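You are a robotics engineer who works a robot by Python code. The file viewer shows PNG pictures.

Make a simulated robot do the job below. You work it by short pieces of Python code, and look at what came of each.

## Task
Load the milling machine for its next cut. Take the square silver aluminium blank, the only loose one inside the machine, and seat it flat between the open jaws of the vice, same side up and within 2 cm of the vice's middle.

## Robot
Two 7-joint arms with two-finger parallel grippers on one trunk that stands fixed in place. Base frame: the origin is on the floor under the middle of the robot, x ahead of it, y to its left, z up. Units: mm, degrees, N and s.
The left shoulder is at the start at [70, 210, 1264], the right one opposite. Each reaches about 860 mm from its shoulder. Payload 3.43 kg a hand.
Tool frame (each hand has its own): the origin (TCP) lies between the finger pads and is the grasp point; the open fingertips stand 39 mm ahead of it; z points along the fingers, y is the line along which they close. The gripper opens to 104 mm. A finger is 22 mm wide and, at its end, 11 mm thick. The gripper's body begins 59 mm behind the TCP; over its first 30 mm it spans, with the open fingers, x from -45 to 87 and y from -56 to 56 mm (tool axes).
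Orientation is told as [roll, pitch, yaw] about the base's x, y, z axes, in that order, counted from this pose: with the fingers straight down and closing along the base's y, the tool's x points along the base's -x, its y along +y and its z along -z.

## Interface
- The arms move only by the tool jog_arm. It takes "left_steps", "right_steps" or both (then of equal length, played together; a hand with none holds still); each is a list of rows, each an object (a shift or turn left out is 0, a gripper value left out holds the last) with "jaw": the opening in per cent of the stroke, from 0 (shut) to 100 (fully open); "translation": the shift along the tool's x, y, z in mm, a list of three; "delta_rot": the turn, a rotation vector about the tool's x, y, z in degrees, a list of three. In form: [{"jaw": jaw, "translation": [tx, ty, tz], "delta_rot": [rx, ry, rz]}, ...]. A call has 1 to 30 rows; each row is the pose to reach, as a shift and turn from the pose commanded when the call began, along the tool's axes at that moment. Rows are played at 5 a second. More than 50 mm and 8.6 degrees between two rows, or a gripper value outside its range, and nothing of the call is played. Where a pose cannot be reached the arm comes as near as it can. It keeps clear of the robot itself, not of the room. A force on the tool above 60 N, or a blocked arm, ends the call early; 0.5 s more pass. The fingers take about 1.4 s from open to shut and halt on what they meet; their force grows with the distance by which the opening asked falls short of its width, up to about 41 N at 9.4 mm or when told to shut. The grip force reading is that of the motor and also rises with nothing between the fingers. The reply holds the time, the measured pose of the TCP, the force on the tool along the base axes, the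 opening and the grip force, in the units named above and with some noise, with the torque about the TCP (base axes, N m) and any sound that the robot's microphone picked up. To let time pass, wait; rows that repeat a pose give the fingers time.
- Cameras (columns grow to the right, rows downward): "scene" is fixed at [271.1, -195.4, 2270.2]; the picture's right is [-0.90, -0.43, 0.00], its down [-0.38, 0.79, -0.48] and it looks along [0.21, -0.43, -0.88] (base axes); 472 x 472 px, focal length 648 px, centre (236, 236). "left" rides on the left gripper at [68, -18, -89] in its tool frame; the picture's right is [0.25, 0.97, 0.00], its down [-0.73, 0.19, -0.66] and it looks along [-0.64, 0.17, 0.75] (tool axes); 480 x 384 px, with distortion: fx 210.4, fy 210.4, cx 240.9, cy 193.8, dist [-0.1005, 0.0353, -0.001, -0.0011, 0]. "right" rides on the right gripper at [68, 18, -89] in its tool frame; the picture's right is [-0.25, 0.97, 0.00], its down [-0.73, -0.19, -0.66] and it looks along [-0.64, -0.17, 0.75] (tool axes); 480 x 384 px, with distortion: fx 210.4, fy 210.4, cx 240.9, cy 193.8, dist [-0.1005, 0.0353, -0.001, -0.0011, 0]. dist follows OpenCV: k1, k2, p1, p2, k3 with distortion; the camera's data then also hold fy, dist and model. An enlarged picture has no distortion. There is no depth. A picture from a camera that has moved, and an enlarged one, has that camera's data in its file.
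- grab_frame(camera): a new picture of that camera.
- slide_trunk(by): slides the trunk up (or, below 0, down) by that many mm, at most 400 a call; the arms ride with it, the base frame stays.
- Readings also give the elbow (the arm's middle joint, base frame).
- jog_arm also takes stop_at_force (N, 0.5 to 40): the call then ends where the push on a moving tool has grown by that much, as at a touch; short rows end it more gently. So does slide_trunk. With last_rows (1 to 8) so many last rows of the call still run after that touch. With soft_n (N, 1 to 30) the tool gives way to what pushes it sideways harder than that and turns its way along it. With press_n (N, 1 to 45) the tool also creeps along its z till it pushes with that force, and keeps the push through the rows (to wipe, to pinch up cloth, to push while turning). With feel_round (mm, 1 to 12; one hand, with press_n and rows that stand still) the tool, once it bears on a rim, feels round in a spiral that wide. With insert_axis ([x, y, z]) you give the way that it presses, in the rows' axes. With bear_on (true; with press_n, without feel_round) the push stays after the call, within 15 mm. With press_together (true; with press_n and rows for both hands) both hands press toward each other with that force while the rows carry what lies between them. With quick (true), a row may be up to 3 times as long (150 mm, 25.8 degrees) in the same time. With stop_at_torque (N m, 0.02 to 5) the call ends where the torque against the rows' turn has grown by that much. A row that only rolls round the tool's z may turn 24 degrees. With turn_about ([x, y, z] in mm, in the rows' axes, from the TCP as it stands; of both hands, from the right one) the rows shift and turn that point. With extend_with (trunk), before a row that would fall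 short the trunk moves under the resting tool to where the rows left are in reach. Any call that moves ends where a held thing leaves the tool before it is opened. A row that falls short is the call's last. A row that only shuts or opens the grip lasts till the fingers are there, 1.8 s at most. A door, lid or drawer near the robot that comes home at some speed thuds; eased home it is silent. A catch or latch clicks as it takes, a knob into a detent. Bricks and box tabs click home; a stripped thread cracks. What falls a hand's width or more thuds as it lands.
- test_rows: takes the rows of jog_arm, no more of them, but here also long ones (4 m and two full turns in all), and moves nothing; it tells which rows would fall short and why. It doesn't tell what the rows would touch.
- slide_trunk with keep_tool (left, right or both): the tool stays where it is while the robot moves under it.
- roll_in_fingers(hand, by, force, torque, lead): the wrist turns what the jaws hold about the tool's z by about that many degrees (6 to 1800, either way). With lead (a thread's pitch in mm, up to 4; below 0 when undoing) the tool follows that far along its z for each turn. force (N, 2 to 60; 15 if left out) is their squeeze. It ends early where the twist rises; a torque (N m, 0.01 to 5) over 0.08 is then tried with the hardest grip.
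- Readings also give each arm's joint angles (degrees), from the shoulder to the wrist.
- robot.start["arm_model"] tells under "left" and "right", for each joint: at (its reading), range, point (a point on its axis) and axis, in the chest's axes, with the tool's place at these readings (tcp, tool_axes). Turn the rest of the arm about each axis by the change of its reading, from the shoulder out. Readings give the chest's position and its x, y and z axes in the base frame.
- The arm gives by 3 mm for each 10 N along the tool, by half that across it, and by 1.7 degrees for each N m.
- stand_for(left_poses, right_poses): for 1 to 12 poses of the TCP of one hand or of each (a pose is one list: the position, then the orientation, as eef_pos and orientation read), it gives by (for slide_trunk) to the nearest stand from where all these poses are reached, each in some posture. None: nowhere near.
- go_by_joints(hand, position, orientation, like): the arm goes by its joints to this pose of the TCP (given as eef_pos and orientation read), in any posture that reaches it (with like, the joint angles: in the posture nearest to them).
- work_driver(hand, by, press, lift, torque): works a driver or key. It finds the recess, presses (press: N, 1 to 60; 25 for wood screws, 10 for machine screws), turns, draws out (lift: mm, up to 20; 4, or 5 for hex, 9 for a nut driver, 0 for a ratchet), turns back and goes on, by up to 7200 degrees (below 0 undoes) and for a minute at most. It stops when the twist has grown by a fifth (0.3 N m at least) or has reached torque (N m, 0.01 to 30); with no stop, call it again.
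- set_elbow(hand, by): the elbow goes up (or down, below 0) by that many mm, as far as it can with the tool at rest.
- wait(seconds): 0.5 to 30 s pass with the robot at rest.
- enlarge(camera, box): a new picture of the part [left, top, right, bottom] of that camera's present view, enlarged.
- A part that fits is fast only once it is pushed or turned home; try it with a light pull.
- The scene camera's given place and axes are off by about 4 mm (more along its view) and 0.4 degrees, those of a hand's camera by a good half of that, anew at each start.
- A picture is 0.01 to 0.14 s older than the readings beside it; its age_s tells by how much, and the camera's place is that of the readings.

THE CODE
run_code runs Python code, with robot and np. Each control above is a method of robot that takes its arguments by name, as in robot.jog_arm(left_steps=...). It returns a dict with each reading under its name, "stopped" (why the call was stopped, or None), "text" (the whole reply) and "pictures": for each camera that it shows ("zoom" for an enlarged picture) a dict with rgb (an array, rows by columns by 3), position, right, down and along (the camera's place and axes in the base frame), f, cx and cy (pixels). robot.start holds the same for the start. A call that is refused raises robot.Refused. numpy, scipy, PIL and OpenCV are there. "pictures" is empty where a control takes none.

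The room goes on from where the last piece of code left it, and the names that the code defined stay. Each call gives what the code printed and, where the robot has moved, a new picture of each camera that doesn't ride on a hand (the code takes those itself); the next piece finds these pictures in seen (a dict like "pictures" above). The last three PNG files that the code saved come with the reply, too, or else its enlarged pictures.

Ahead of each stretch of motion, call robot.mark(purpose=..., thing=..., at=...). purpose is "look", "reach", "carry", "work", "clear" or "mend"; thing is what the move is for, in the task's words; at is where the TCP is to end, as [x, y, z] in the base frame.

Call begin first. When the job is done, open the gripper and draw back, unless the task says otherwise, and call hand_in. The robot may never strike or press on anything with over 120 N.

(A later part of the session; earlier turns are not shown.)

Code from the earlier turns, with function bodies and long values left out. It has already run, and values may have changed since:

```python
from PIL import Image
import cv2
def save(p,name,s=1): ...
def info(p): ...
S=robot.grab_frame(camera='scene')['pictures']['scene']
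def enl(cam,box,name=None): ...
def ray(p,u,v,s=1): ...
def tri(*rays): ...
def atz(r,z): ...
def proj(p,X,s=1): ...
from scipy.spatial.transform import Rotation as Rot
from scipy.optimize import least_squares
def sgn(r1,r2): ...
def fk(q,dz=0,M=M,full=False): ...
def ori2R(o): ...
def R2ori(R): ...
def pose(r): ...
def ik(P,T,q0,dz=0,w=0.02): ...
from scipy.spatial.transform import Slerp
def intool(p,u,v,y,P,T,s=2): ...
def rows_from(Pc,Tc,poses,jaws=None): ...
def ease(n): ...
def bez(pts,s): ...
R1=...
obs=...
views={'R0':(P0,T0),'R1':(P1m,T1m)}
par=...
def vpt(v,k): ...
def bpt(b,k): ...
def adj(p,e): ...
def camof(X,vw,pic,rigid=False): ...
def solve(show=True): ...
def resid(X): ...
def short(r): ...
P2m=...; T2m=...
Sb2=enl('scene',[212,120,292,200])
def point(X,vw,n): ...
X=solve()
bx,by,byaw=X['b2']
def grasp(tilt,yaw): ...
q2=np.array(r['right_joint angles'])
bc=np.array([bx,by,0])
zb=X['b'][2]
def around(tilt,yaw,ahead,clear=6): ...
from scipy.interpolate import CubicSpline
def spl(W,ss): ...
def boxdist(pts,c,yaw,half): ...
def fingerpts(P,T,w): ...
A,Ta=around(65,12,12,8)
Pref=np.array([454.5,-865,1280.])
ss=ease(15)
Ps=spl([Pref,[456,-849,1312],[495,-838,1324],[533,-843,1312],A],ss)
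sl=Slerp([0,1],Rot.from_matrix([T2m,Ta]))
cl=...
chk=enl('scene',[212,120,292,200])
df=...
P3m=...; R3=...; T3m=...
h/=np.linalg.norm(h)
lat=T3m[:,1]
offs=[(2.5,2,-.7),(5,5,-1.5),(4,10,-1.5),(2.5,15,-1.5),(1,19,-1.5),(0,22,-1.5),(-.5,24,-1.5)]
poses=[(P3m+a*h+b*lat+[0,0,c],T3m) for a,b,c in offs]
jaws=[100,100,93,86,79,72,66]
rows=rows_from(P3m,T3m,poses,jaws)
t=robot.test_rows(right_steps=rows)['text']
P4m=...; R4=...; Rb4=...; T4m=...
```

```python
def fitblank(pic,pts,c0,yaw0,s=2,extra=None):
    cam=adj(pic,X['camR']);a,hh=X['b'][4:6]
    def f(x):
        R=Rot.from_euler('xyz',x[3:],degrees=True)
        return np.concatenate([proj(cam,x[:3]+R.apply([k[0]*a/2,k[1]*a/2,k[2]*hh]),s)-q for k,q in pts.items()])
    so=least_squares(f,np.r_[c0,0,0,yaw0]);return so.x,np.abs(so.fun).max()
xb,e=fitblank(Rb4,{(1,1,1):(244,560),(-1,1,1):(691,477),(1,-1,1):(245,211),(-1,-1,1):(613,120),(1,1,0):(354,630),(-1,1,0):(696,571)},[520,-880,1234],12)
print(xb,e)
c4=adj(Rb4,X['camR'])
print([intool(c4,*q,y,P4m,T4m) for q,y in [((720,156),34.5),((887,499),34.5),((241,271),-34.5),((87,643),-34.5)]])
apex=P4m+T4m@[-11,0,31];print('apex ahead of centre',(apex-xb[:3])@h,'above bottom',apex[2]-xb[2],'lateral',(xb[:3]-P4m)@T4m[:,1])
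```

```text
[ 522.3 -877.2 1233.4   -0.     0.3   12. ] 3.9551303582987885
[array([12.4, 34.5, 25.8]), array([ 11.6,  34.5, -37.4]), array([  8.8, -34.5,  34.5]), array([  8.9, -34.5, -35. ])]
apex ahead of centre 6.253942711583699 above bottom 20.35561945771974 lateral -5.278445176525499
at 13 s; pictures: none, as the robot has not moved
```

```python
print('shiny bar',tri(ray(R1,15,70,2),ray(R3,150,14,2),ray(R4,122,22,2)))
robot.mark(purpose='reach',thing='square silver aluminium blank',at=[float(x) for x in P4m])
r=robot.jog_arm(right_steps=[{'jaw':0}]);short(r);P5m,T5m=pose(r)
Rb5=enl('right',[140,90,340,260]);save(Rb5,'rb5.png',2)
Sv5=enl('scene',[95,225,180,310]);save(Sv5,'sv5.png',1)
```

```text
shiny bar (array([  835.6, -1165.7,  1273.7]), [0.5, 0.1, 0.4])
{'stopped': None, 'time_s': 14.7, 'right_eef_pos': [512.9, -862.3, 1275.1], 'right_orientation': [0.4, 64.9, 102.4], 'right_force': [0.7, -0.2, 0.6], 'right_moment': [0.04, -0.02, -0.01], 'right_width': 56.9, 'right_grip_force': 39.8, 'right_elbow': [329.7, -415.7, 1392.6]}
at 15 s; pictures: scene, rb5.png, sv5.png
```

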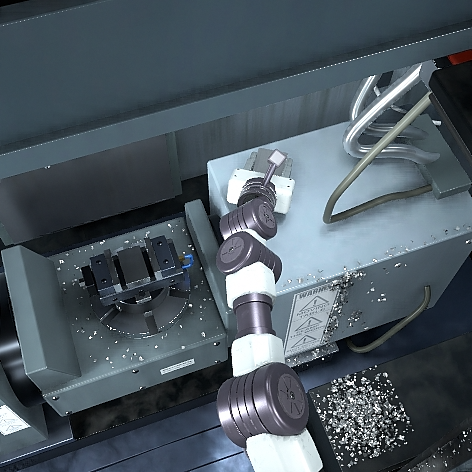

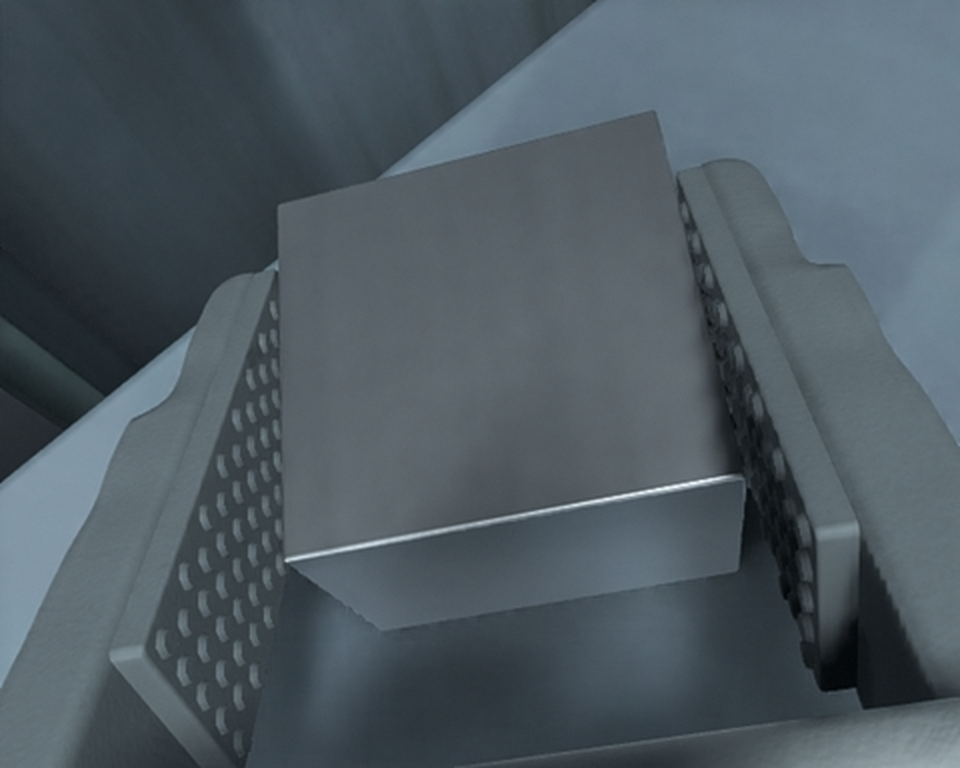

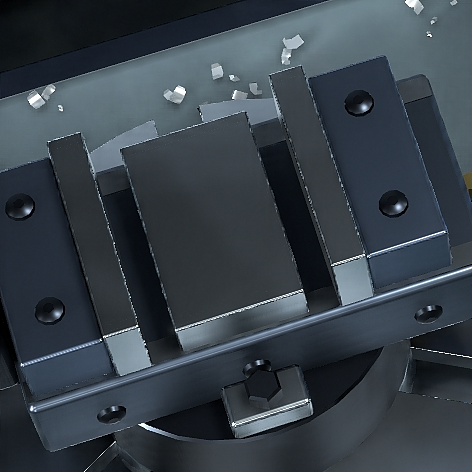

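```python
xb5,e=fitblank(Rb5,{(1,1,1):(284,560),(-1,1,1):(745,476),(1,-1,1):(278,204),(-1,-1,1):(656,110),(1,1,0):(384,631),(-1,1,0):(738,571)},[520,-880,1234],12)
print(xb5,e)
bt=T5m.T@(xb5[:3]-P5m);print('blank bottom centre in tool',bt)
v=X['v'];Rz=Rot.from_euler('z',v[3]-xb5[5],degrees=True).as_matrix()
Tv=Rz@T5m;Pv=v[:3]-Tv@bt;print(Pv,R2ori(Tv))
R5=robot.grab_frame(camera='right')['pictures']['right'];c5=adj(R5,X['camR'])
im=cv2.resize(R5['rgb'],None,fx=2,fy=2).copy()
for up,col in ((35,(255,0,0)),(55,(0,255,0))):
    for grp in (['Lj Bout','Lj Bin','Lj Fin','Lj Fout'],['Rj Bout','Rj Bin','Rj Fin','Rj Fout'],['seat BL','seat BR','seat FR','seat FL']):
        pp=[proj(c5,P5m+T5m@(Tv.T@(vpt(v,k)-Pv-[0,0,up])),2) for k in grp]
        cv2.polylines(im,[np.int32(pp)],True,col,1)
Image.fromarray(im).save('pred.png')
cS=camof(X,'S',S)
print('right cheek',[atz(ray(cS,*q,2),z) for q in [(372,405),(400,400),(485,612)] for z in (1150,1200)])
```

```text
[ 517.  -875.9 1233.6    0.2    0.2   12. ] 2.0793147282120685
blank bottom centre in tool [-31.5  -1.3  30.4]
[ 658.5 -596.1 1241.8] [  0.4  64.9 135.3]
right cheek [array([ 661.5, -793.7, 1150. ]), array([ 644. , -767.2, 1200. ]), array([ 638.5, -811.3, 1150. ]), array([ 622. , -783.9, 1200. ]), array([ 461.4, -636.5, 1150. ]), array([ 452.8, -617. , 1200. ])]
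at 15 s; pictures: pred.png
```

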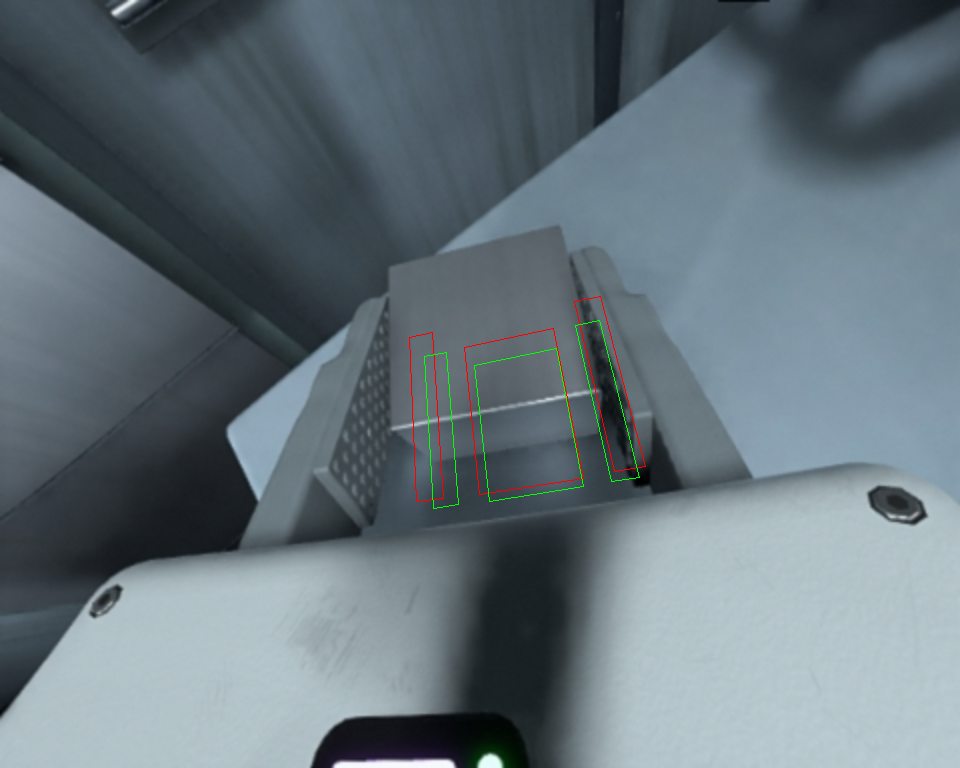

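```python
H=Pv+[0,0,38]
ss=ease(18)
Ps=spl([P5m,P5m+[0,9,24],[545,-785,1320],[625,-650,1316],H+[-4,-6,17],H],ss)
sl=Slerp([0,1],Rot.from_matrix([T5m,Tv]))
poses=[(p,sl(np.clip((s-.06)/.8,0,1)).as_matrix()) for p,s in zip(Ps,ss)]
print(Ps)
rows=rows_from(P5m,T5m,poses)
t=robot.test_rows(right_steps=rows+rows_from(P5m,T5m,[(Pv-[0,0,5],Tv)]))['text'];print(t)
if 'every row' in t:
    robot.mark(purpose='carry',thing='square silver aluminium blank',at=[float(x) for x in H])
    r=robot.jog_arm(right_steps=rows);short(r);P6m,T6m=pose(r)
    R6=robot.grab_frame(camera='right')['pictures']['right'];save(R6,'r6.png',2)
    Rb6=enl('right',[140,90,340,260]);save(Rb6,'rb6.png',2)
    Rv6=enl('right',[185,170,335,280]);save(Rv6,'rv6.png',2)
```

```text
[[ 512.4 -859.1 1286.1]
 [ 512.8 -853.8 1298.3]
 [ 515.8 -844.1 1308.7]
 [ 522.2 -829.2 1315.7]
 [ 531.7 -810.1 1319.1]
 [ 543.1 -788.5 1320. ]
 [ 554.8 -767.1 1320.1]
 [ 566.4 -746.7 1320.2]
 [ 577.9 -727.2 1320. ]
 [ 589.4 -708.1 1319.5]
 [ 600.9 -689.2 1318.7]
 [ 612.6 -670.2 1317.6]
 [ 624.4 -651.1 1316.1]
 [ 635.9 -632.2 1313.9]
 [ 645.6 -616.3 1309.3]
 [ 652.5 -605.3 1301.2]
 [ 656.4 -599.3 1290.4]
 [ 658.5 -596.1 1279.8]]
every row is in reach
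{'stopped': None, 'time_s': 19.4, 'right_eef_pos': [659.4, -595.5, 1279.8], 'right_orientation': [0.5, 64.8, 135.2], 'right_force': [-0.1, -0.1, -2.8], 'right_moment': [0.04, 0.05, -0.04], 'right_width': 56.9, 'right_grip_force': 39.2, 'right_elbow': [360.6, -234.0, 1464.9]}
at 19 s; pictures: scene, r6.png, rb6.png, rv6.png
```

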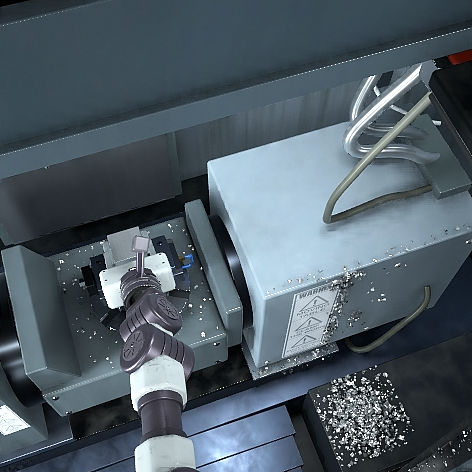

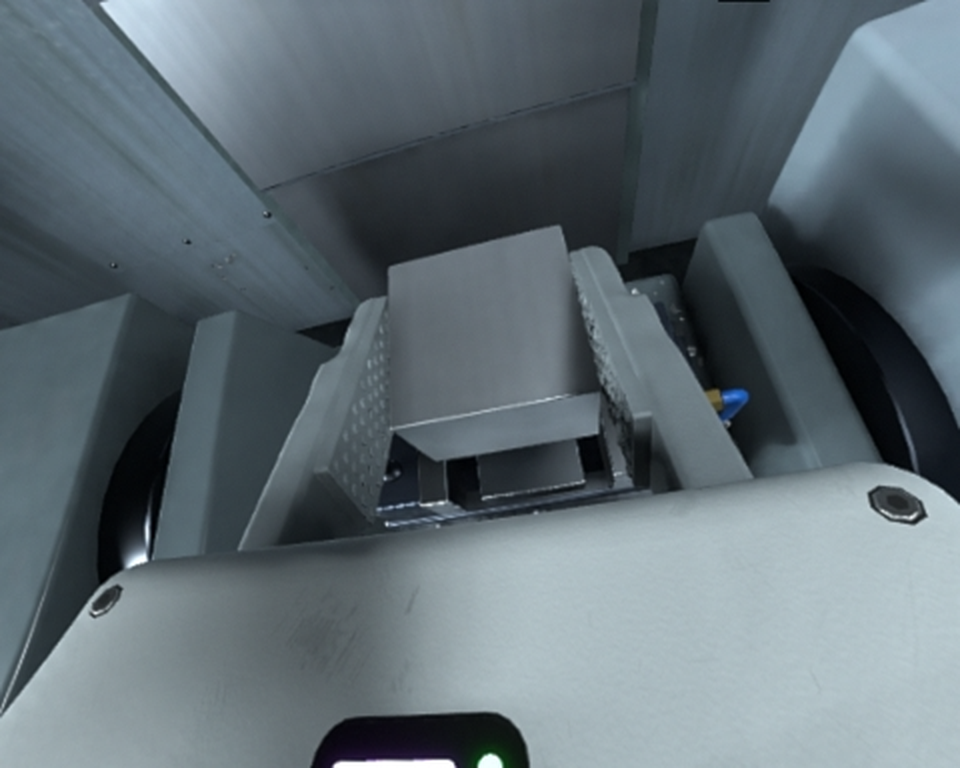

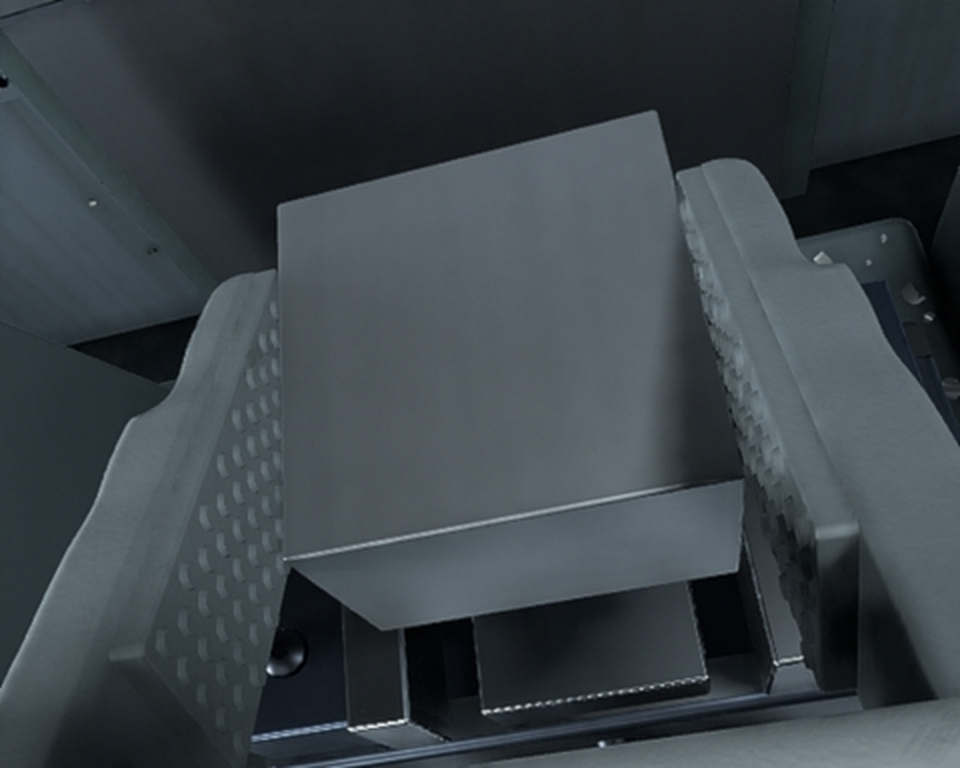

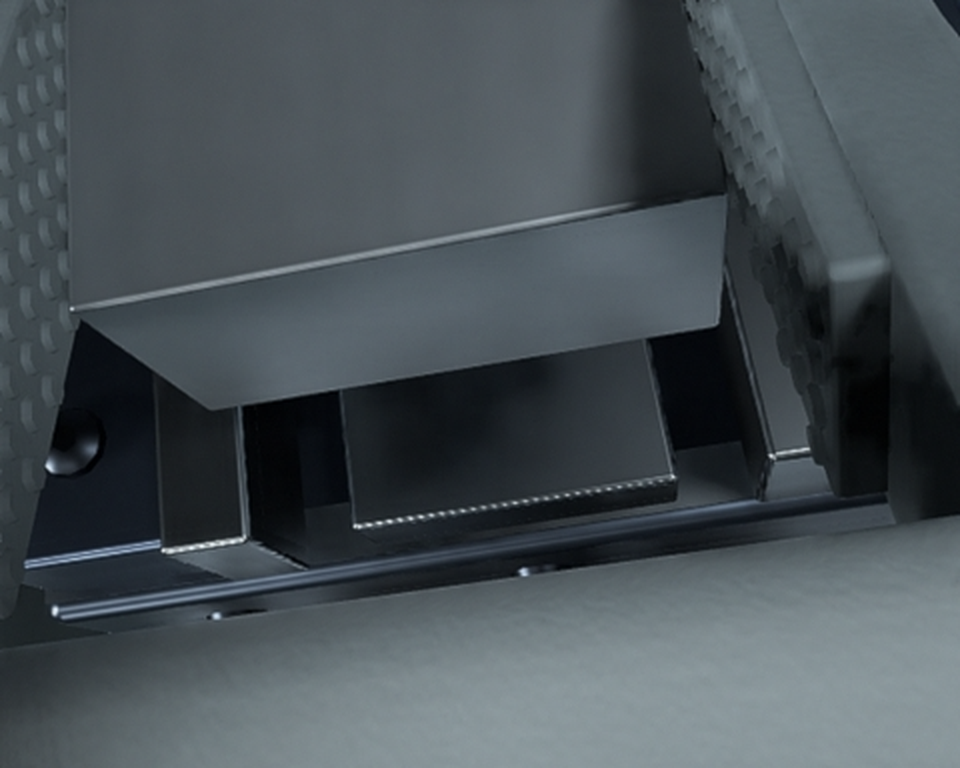

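```python
views['R6']=(P6m,T6m);par['R6']=(np.zeros(6),[.7]*3+[.1]*3)
n0=len(obs)
for k,q in {'seat FL':(352,528),'seat FR':(676,477),'Lj Fin':(248,540),'Lj Fout':(161,553),'Rj Fin':(770,458)}.items(): obs.append(('R6',Rv6,2,('v',k),q))
X=solve()
for vw,pic,s,n,q in obs[n0:]: print(vw,n,proj(camof(X,vw,pic),point(X,vw,n),s)-q)
pic=adj(Rb6,X['R6'])
xb6,e=fitblank(pic,{(1,1,1):(284,560),(-1,1,1):(745,477),(1,-1,1):(278,204),(-1,-1,1):(656,110),(1,1,0):(384,631),(-1,1,0):(738,571)},[670,-605,1240],45)
print(xb6,e);dv=X['v'][:3]-xb6[:3];print('to go',dv,'across',dv@[.707,.707,0],'along',dv@[.707,-.707,0],'yaw',X['v'][3]-xb6[5])
```

```text
camR [-0.12  1.72  2.29  0.14  0.   -0.09] [0.25 0.66 0.7  0.11 0.1  0.09]
S [ 3.28 -1.49  3.56  0.48  0.13  0.  ] [3.04 3.19 1.64 0.15 0.14 0.11]
L0 [-0.7   0.86 -0.17 -0.03  0.04 -0.06] [2.11 1.98 2.2  0.2  0.13 0.17]
R0 [ 0.24  0.   -0.2   0.02  0.01 -0.01] [0.64 0.64 0.65 0.09 0.08 0.08]
R1 [ 0.14  0.34  0.18 -0.01 -0.   -0.02] [0.53 0.52 0.58 0.09 0.09 0.09]
b [ 456.   -881.02 1233.83    0.22   56.38   37.14] [0.57 1.01 1.08 0.16 0.18 0.28]
v [ 668.65 -604.52 1201.23   44.94   43.1    70.72   64.73   11.25   75.06
   14.96] [0.83 0.8  1.27 0.12 0.25 0.32 0.29 0.15 0.28 0.25]
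p [ 10.46  38.41 -29.7   -4.69   5.  ] [ 0.15  0.8   0.88  0.28 10.  ]
R2 [-0.14 -0.07 -0.05  0.   -0.01 -0.  ] [0.54 0.54 0.59 0.1  0.09 0.1 ]
b2 [ 551.31 -872.95   -2.7 ] [0.64 1.   0.24]
R6 [ 0.22 -0.27  0.07  0.03  0.02  0.02] [0.54 0.56 0.65 0.1  0.1  0.09]
rms 0.5031948061742598 2.6011284992845276
R6 ('v', 'seat FL') [ 2.1 -1.1]
R6 ('v', 'seat FR') [-1.1  0.5]
R6 ('v', 'Lj Fin') [-2.  -0.3]
R6 ('v', 'Lj Fout') [ 0.5 -0.2]
R6 ('v', 'Rj Fin') [0.7 0.7]
[ 669.4 -605.4 1239.8    0.1    0.3   44.5] 2.036975975884957
to go [ -0.8   0.8 -38.6] across 0.03323373268738036 along -1.1508145127455534 yaw 0.42491481080668336
at 19 s; pictures: none, as the robot has not moved
```

```python
Tg=Rot.from_euler('z',0.3,degrees=True).as_matrix()@T6m
ds=[5,10,15,20,25,29.5,33,35.5,37.2,38.5,39.6,40.6,41.6]
poses=[(P6m+np.array([dv[0],dv[1],0])*min(1,d/15)-[0,0,d],Tg) for d in ds]
robot.mark(purpose='carry',thing='square silver aluminium blank',at=[float(x) for x in P6m+dv])
r=robot.jog_arm(right_steps=rows_from(P6m,T6m,poses),stop_at_force=5);short(r);P7m,T7m=pose(r)
Rb7=enl('right',[140,90,340,280]);save(Rb7,'rb7.png',2)
Lv7=enl('left',[0,125,80,205]);save(Lv7,'lv7.png',2)
```

```text
{'stopped': "stopped in row 13 (right hand): the force on the tool changed by as much as was asked; the commanded pose now lies on the row's line, as far along as the tool got", 'time_s': 22.6, 'right_eef_pos': [655.9, -594.9, 1243.5], 'right_orientation': [0.9, 64.9, 135.9], 'right_force': [-0.7, 0.2, 0.1], 'right_moment': [0.07, 0.01, 0.02], 'right_width': 56.9, 'right_grip_force': 40.1, 'right_elbow': [373.9, -234.8, 1447.4]}
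stopped in row 13 (right hand): the force on the tool changed by as much as was asked; the commanded pose now lies on the row's line, as far along as the tool got
at 23 s; pictures: scene, rb7.png, lv7.png
```

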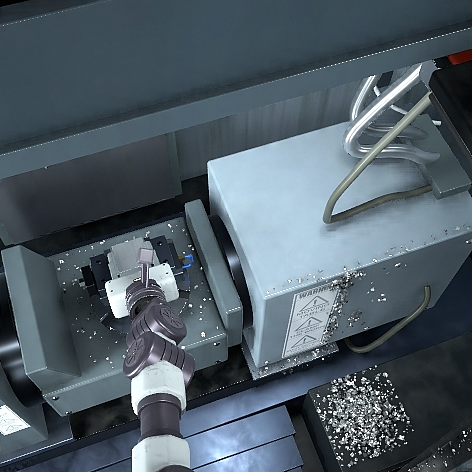

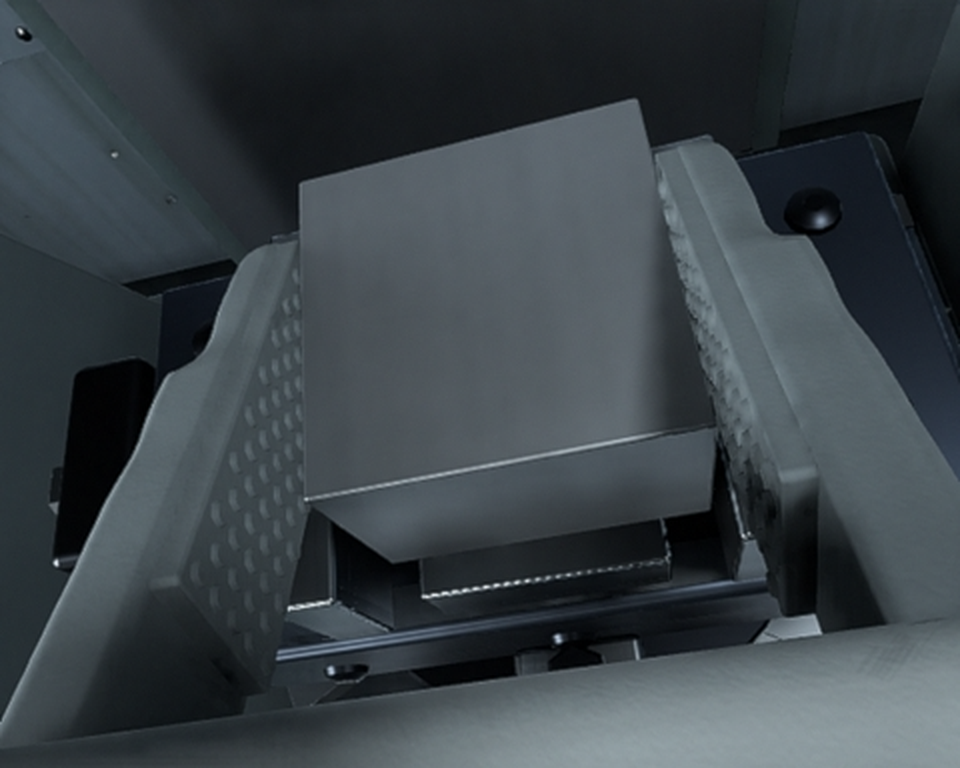

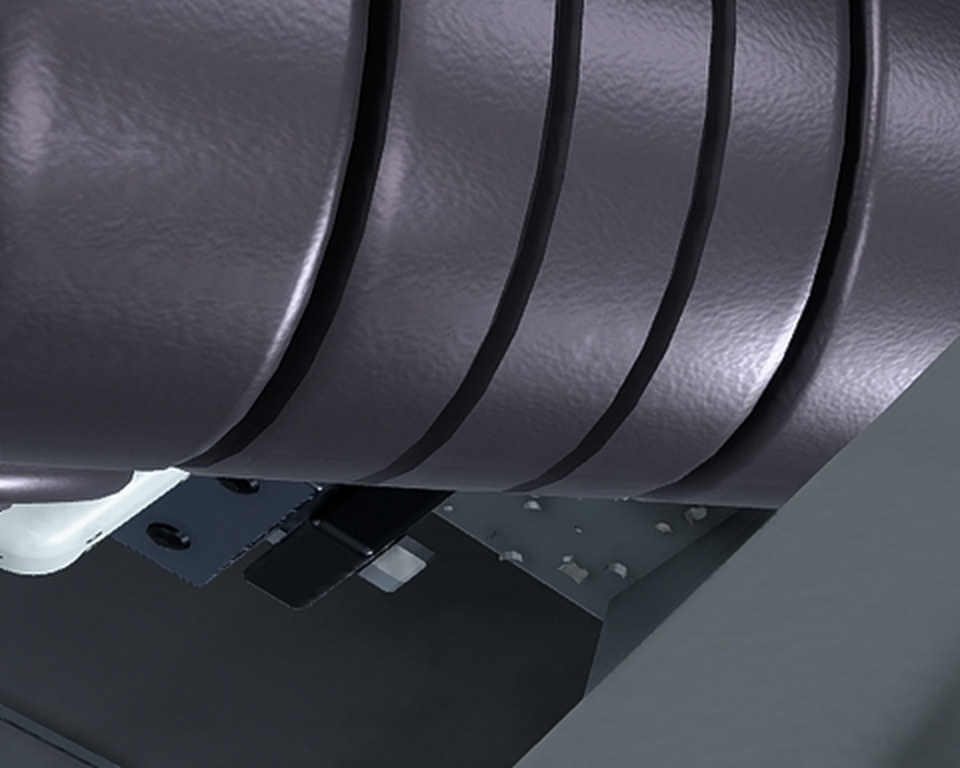

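```python
xb7,e=fitblank(Rb7,{(1,1,1):(304,500),(-1,1,1):(717,426),(1,-1,1):(300,183),(-1,-1,1):(637,98),(1,1,0):(394,564),(-1,1,0):(710,510)},[670,-605,1205],45)
print(xb7,e)
c7=adj(Rb7,X['camR'])
vp={'seat FL':(421,598),'seat FR':(670,559),'Lj Fin':(336,602),'Rj Fin':(741,539),'Rj Bout':(710,135),'Lj Bout':(271,237)}
def f(x):
    v=X['v'].copy();v[:4]=x;return np.concatenate([proj(c7,vpt(v,k),2)-q for k,q in vp.items()])
so=least_squares(f,X['v'][:4]);print(so.x,so.fun)
d=xb7[:3]-so.x[:3];print('blank - seat',d,'across',d@[.707,.707,0],'along',d@[.707,-.707,0])
```

```text
[ 667.6 -607.4 1202.6    0.     0.5   45.1] 1.7782010687252523
[ 669.2 -606.5 1201.2   45. ] [ 1.7 -1.3 -1.3 -0.1 -3.5 -0.1  2.2 -0.9  0.6  0.9  0.4  2. ]
blank - seat [-1.6 -0.8  1.4] across -1.7154958374500495 along -0.5164480893574063
at 23 s; pictures: none, as the robot has not moved
```

```python
E=np.array([560,-545,1385.])
ss=ease(10)
poses=[(P7m,T7m)]+[(bez([P7m,P7m+[-12,12,65],E],s),T7m) for s in ss]
jaws=[70]+[70+30*np.clip((s-.2)/.5,0,1) for s in ss]
rows=rows_from(P7m,T7m,poses,jaws)
t=robot.test_rows(right_steps=rows)['text'];print(t)
if 'every row' in t:
    robot.mark(purpose='clear',thing='square silver aluminium blank',at=[float(x) for x in E])
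    r=robot.jog_arm(right_steps=rows);short(r);P8m,T8m=pose(r);print(r['left_force'])
    R8=robot.grab_frame(camera='right')['pictures']['right'];save(R8,'r8.png',2)
    u,w=proj(R8,X['v'][:3]+[0,0,15])
    Rb8=enl('right',[int(u-60),int(w-48),int(u+60),int(w+48)]);save(Rb8,'rb8.png',2)
    Sv8=enl('scene',[90,215,180,305]);save(Sv8,'sv8.png',2)
```

```text
every row is in reach
{'stopped': None, 'time_s': 25.8, 'right_eef_pos': [560.4, -543.3, 1384.9], 'right_orientation': [0.8, 64.9, 136.0], 'right_force': [0.0, -0.2, 0.1], 'right_moment': [0.01, 0.0, -0.01], 'right_width': 103.6, 'right_grip_force': 0.2, 'right_elbow': [283.7, -166.1, 1543.5]}
[0.0, -0.6, -0.2]
at 26 s; pictures: scene, r8.png, rb8.png, sv8.png
```

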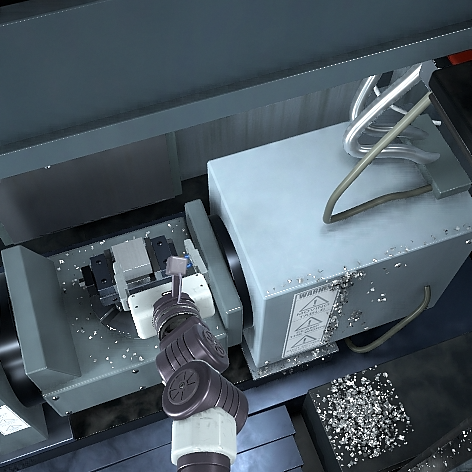

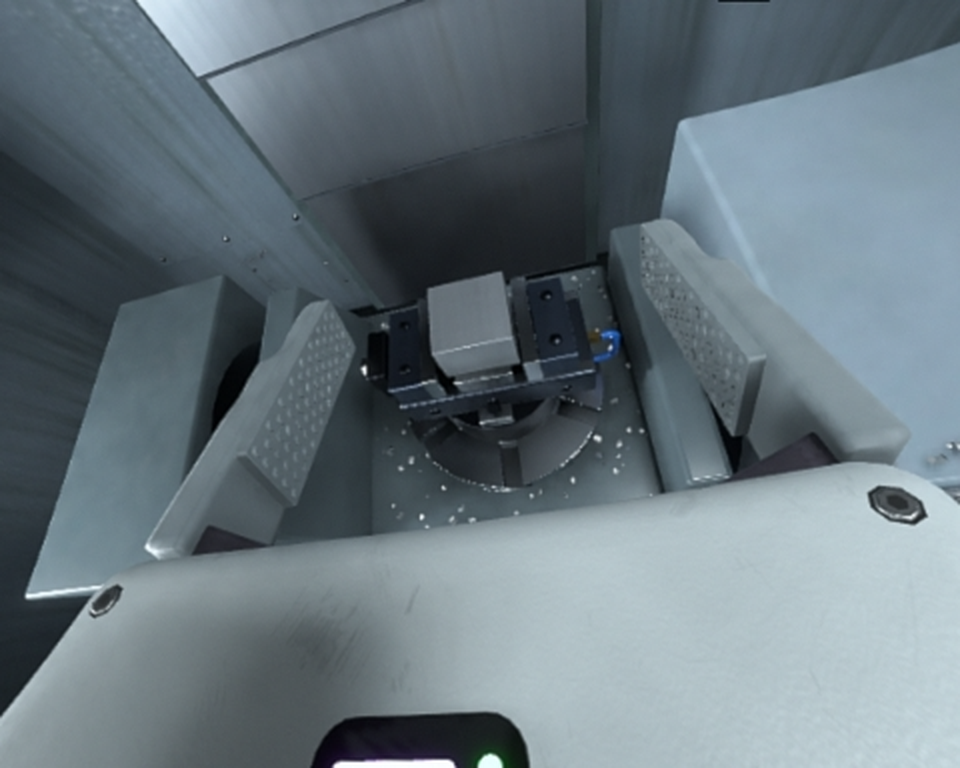

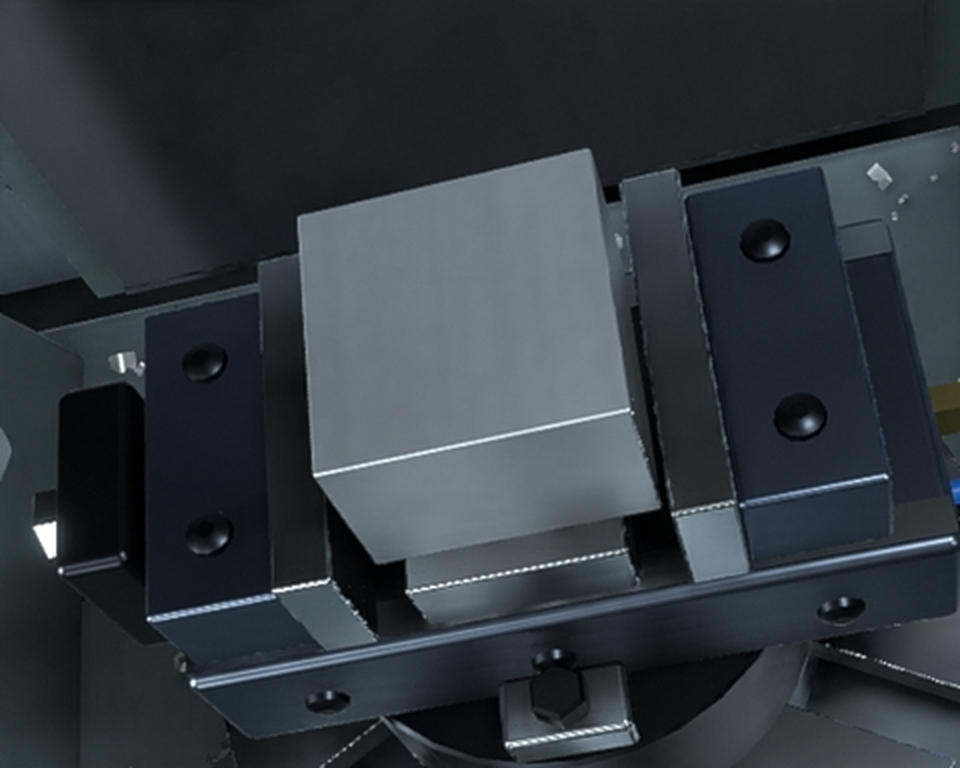

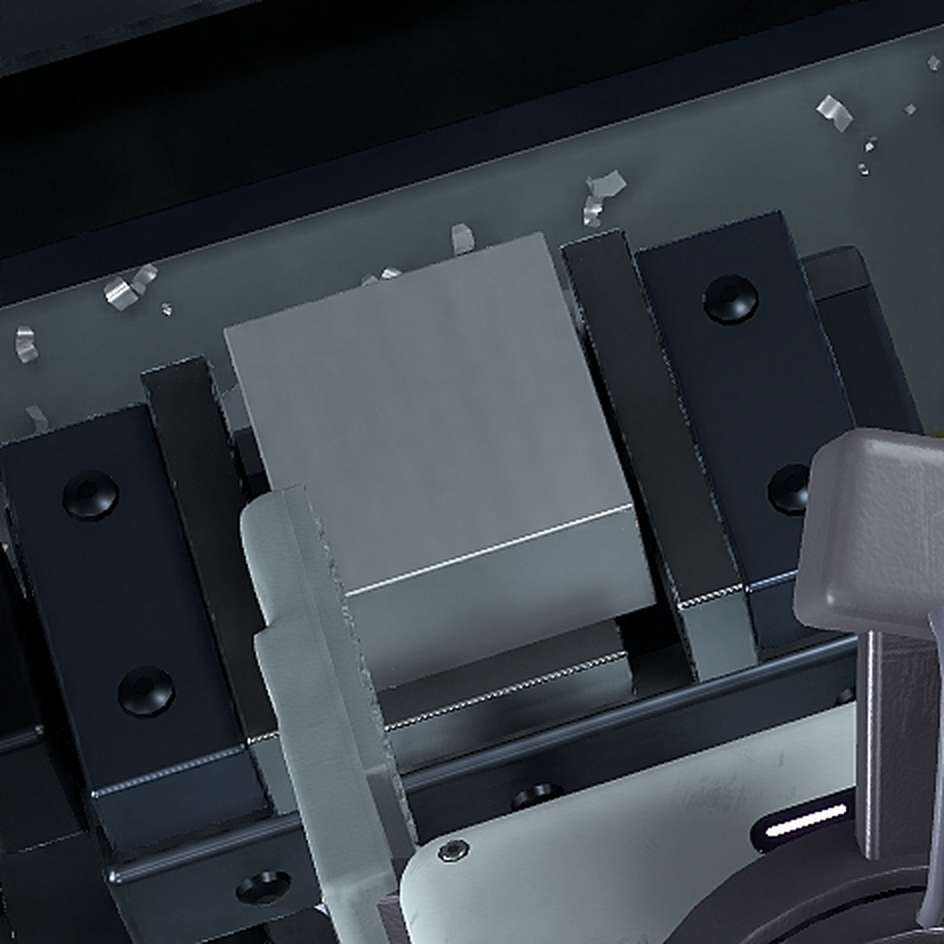

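```python
xb8,e=fitblank(Rb8,{(1,1,1):(313,476),(-1,1,1):(632,409),(1,-1,1):(297,215),(-1,-1,1):(589,148),(1,1,0):(377,564),(-1,1,0):(661,509)},[670,-605,1205],45)
c8=adj(Rb8,X['camR'])
vp={'seat FL':(405,593),'seat FR':(629,549),'Lj Fin':(332,580),'Lj Fout':(272,592),'Rj Fin':(672,514),'Rj Fout':(737,502),'Rj Bout':(678,169),'Rj Bin':(620,181),'Lj Bout':(258,262)}
def f(x):
    v=X['v'].copy();v[:4]=x;return np.concatenate([proj(c8,vpt(v,k),2)-q for k,q in vp.items()])
so=least_squares(f,X['v'][:4]);print(xb8,e,so.x,'offset',xb8[:3]-so.x[:3])
```

```text
[ 669.3 -606.4 1202.8    0.3   -0.4   45.3] 1.4094031156714095 [ 670.6 -606.3 1201.1   44.9] offset [-1.4 -0.1  1.7]
at 26 s; pictures: none, as the robot has not moved
```

Request:
hand_in()

```text
Handed in.
```

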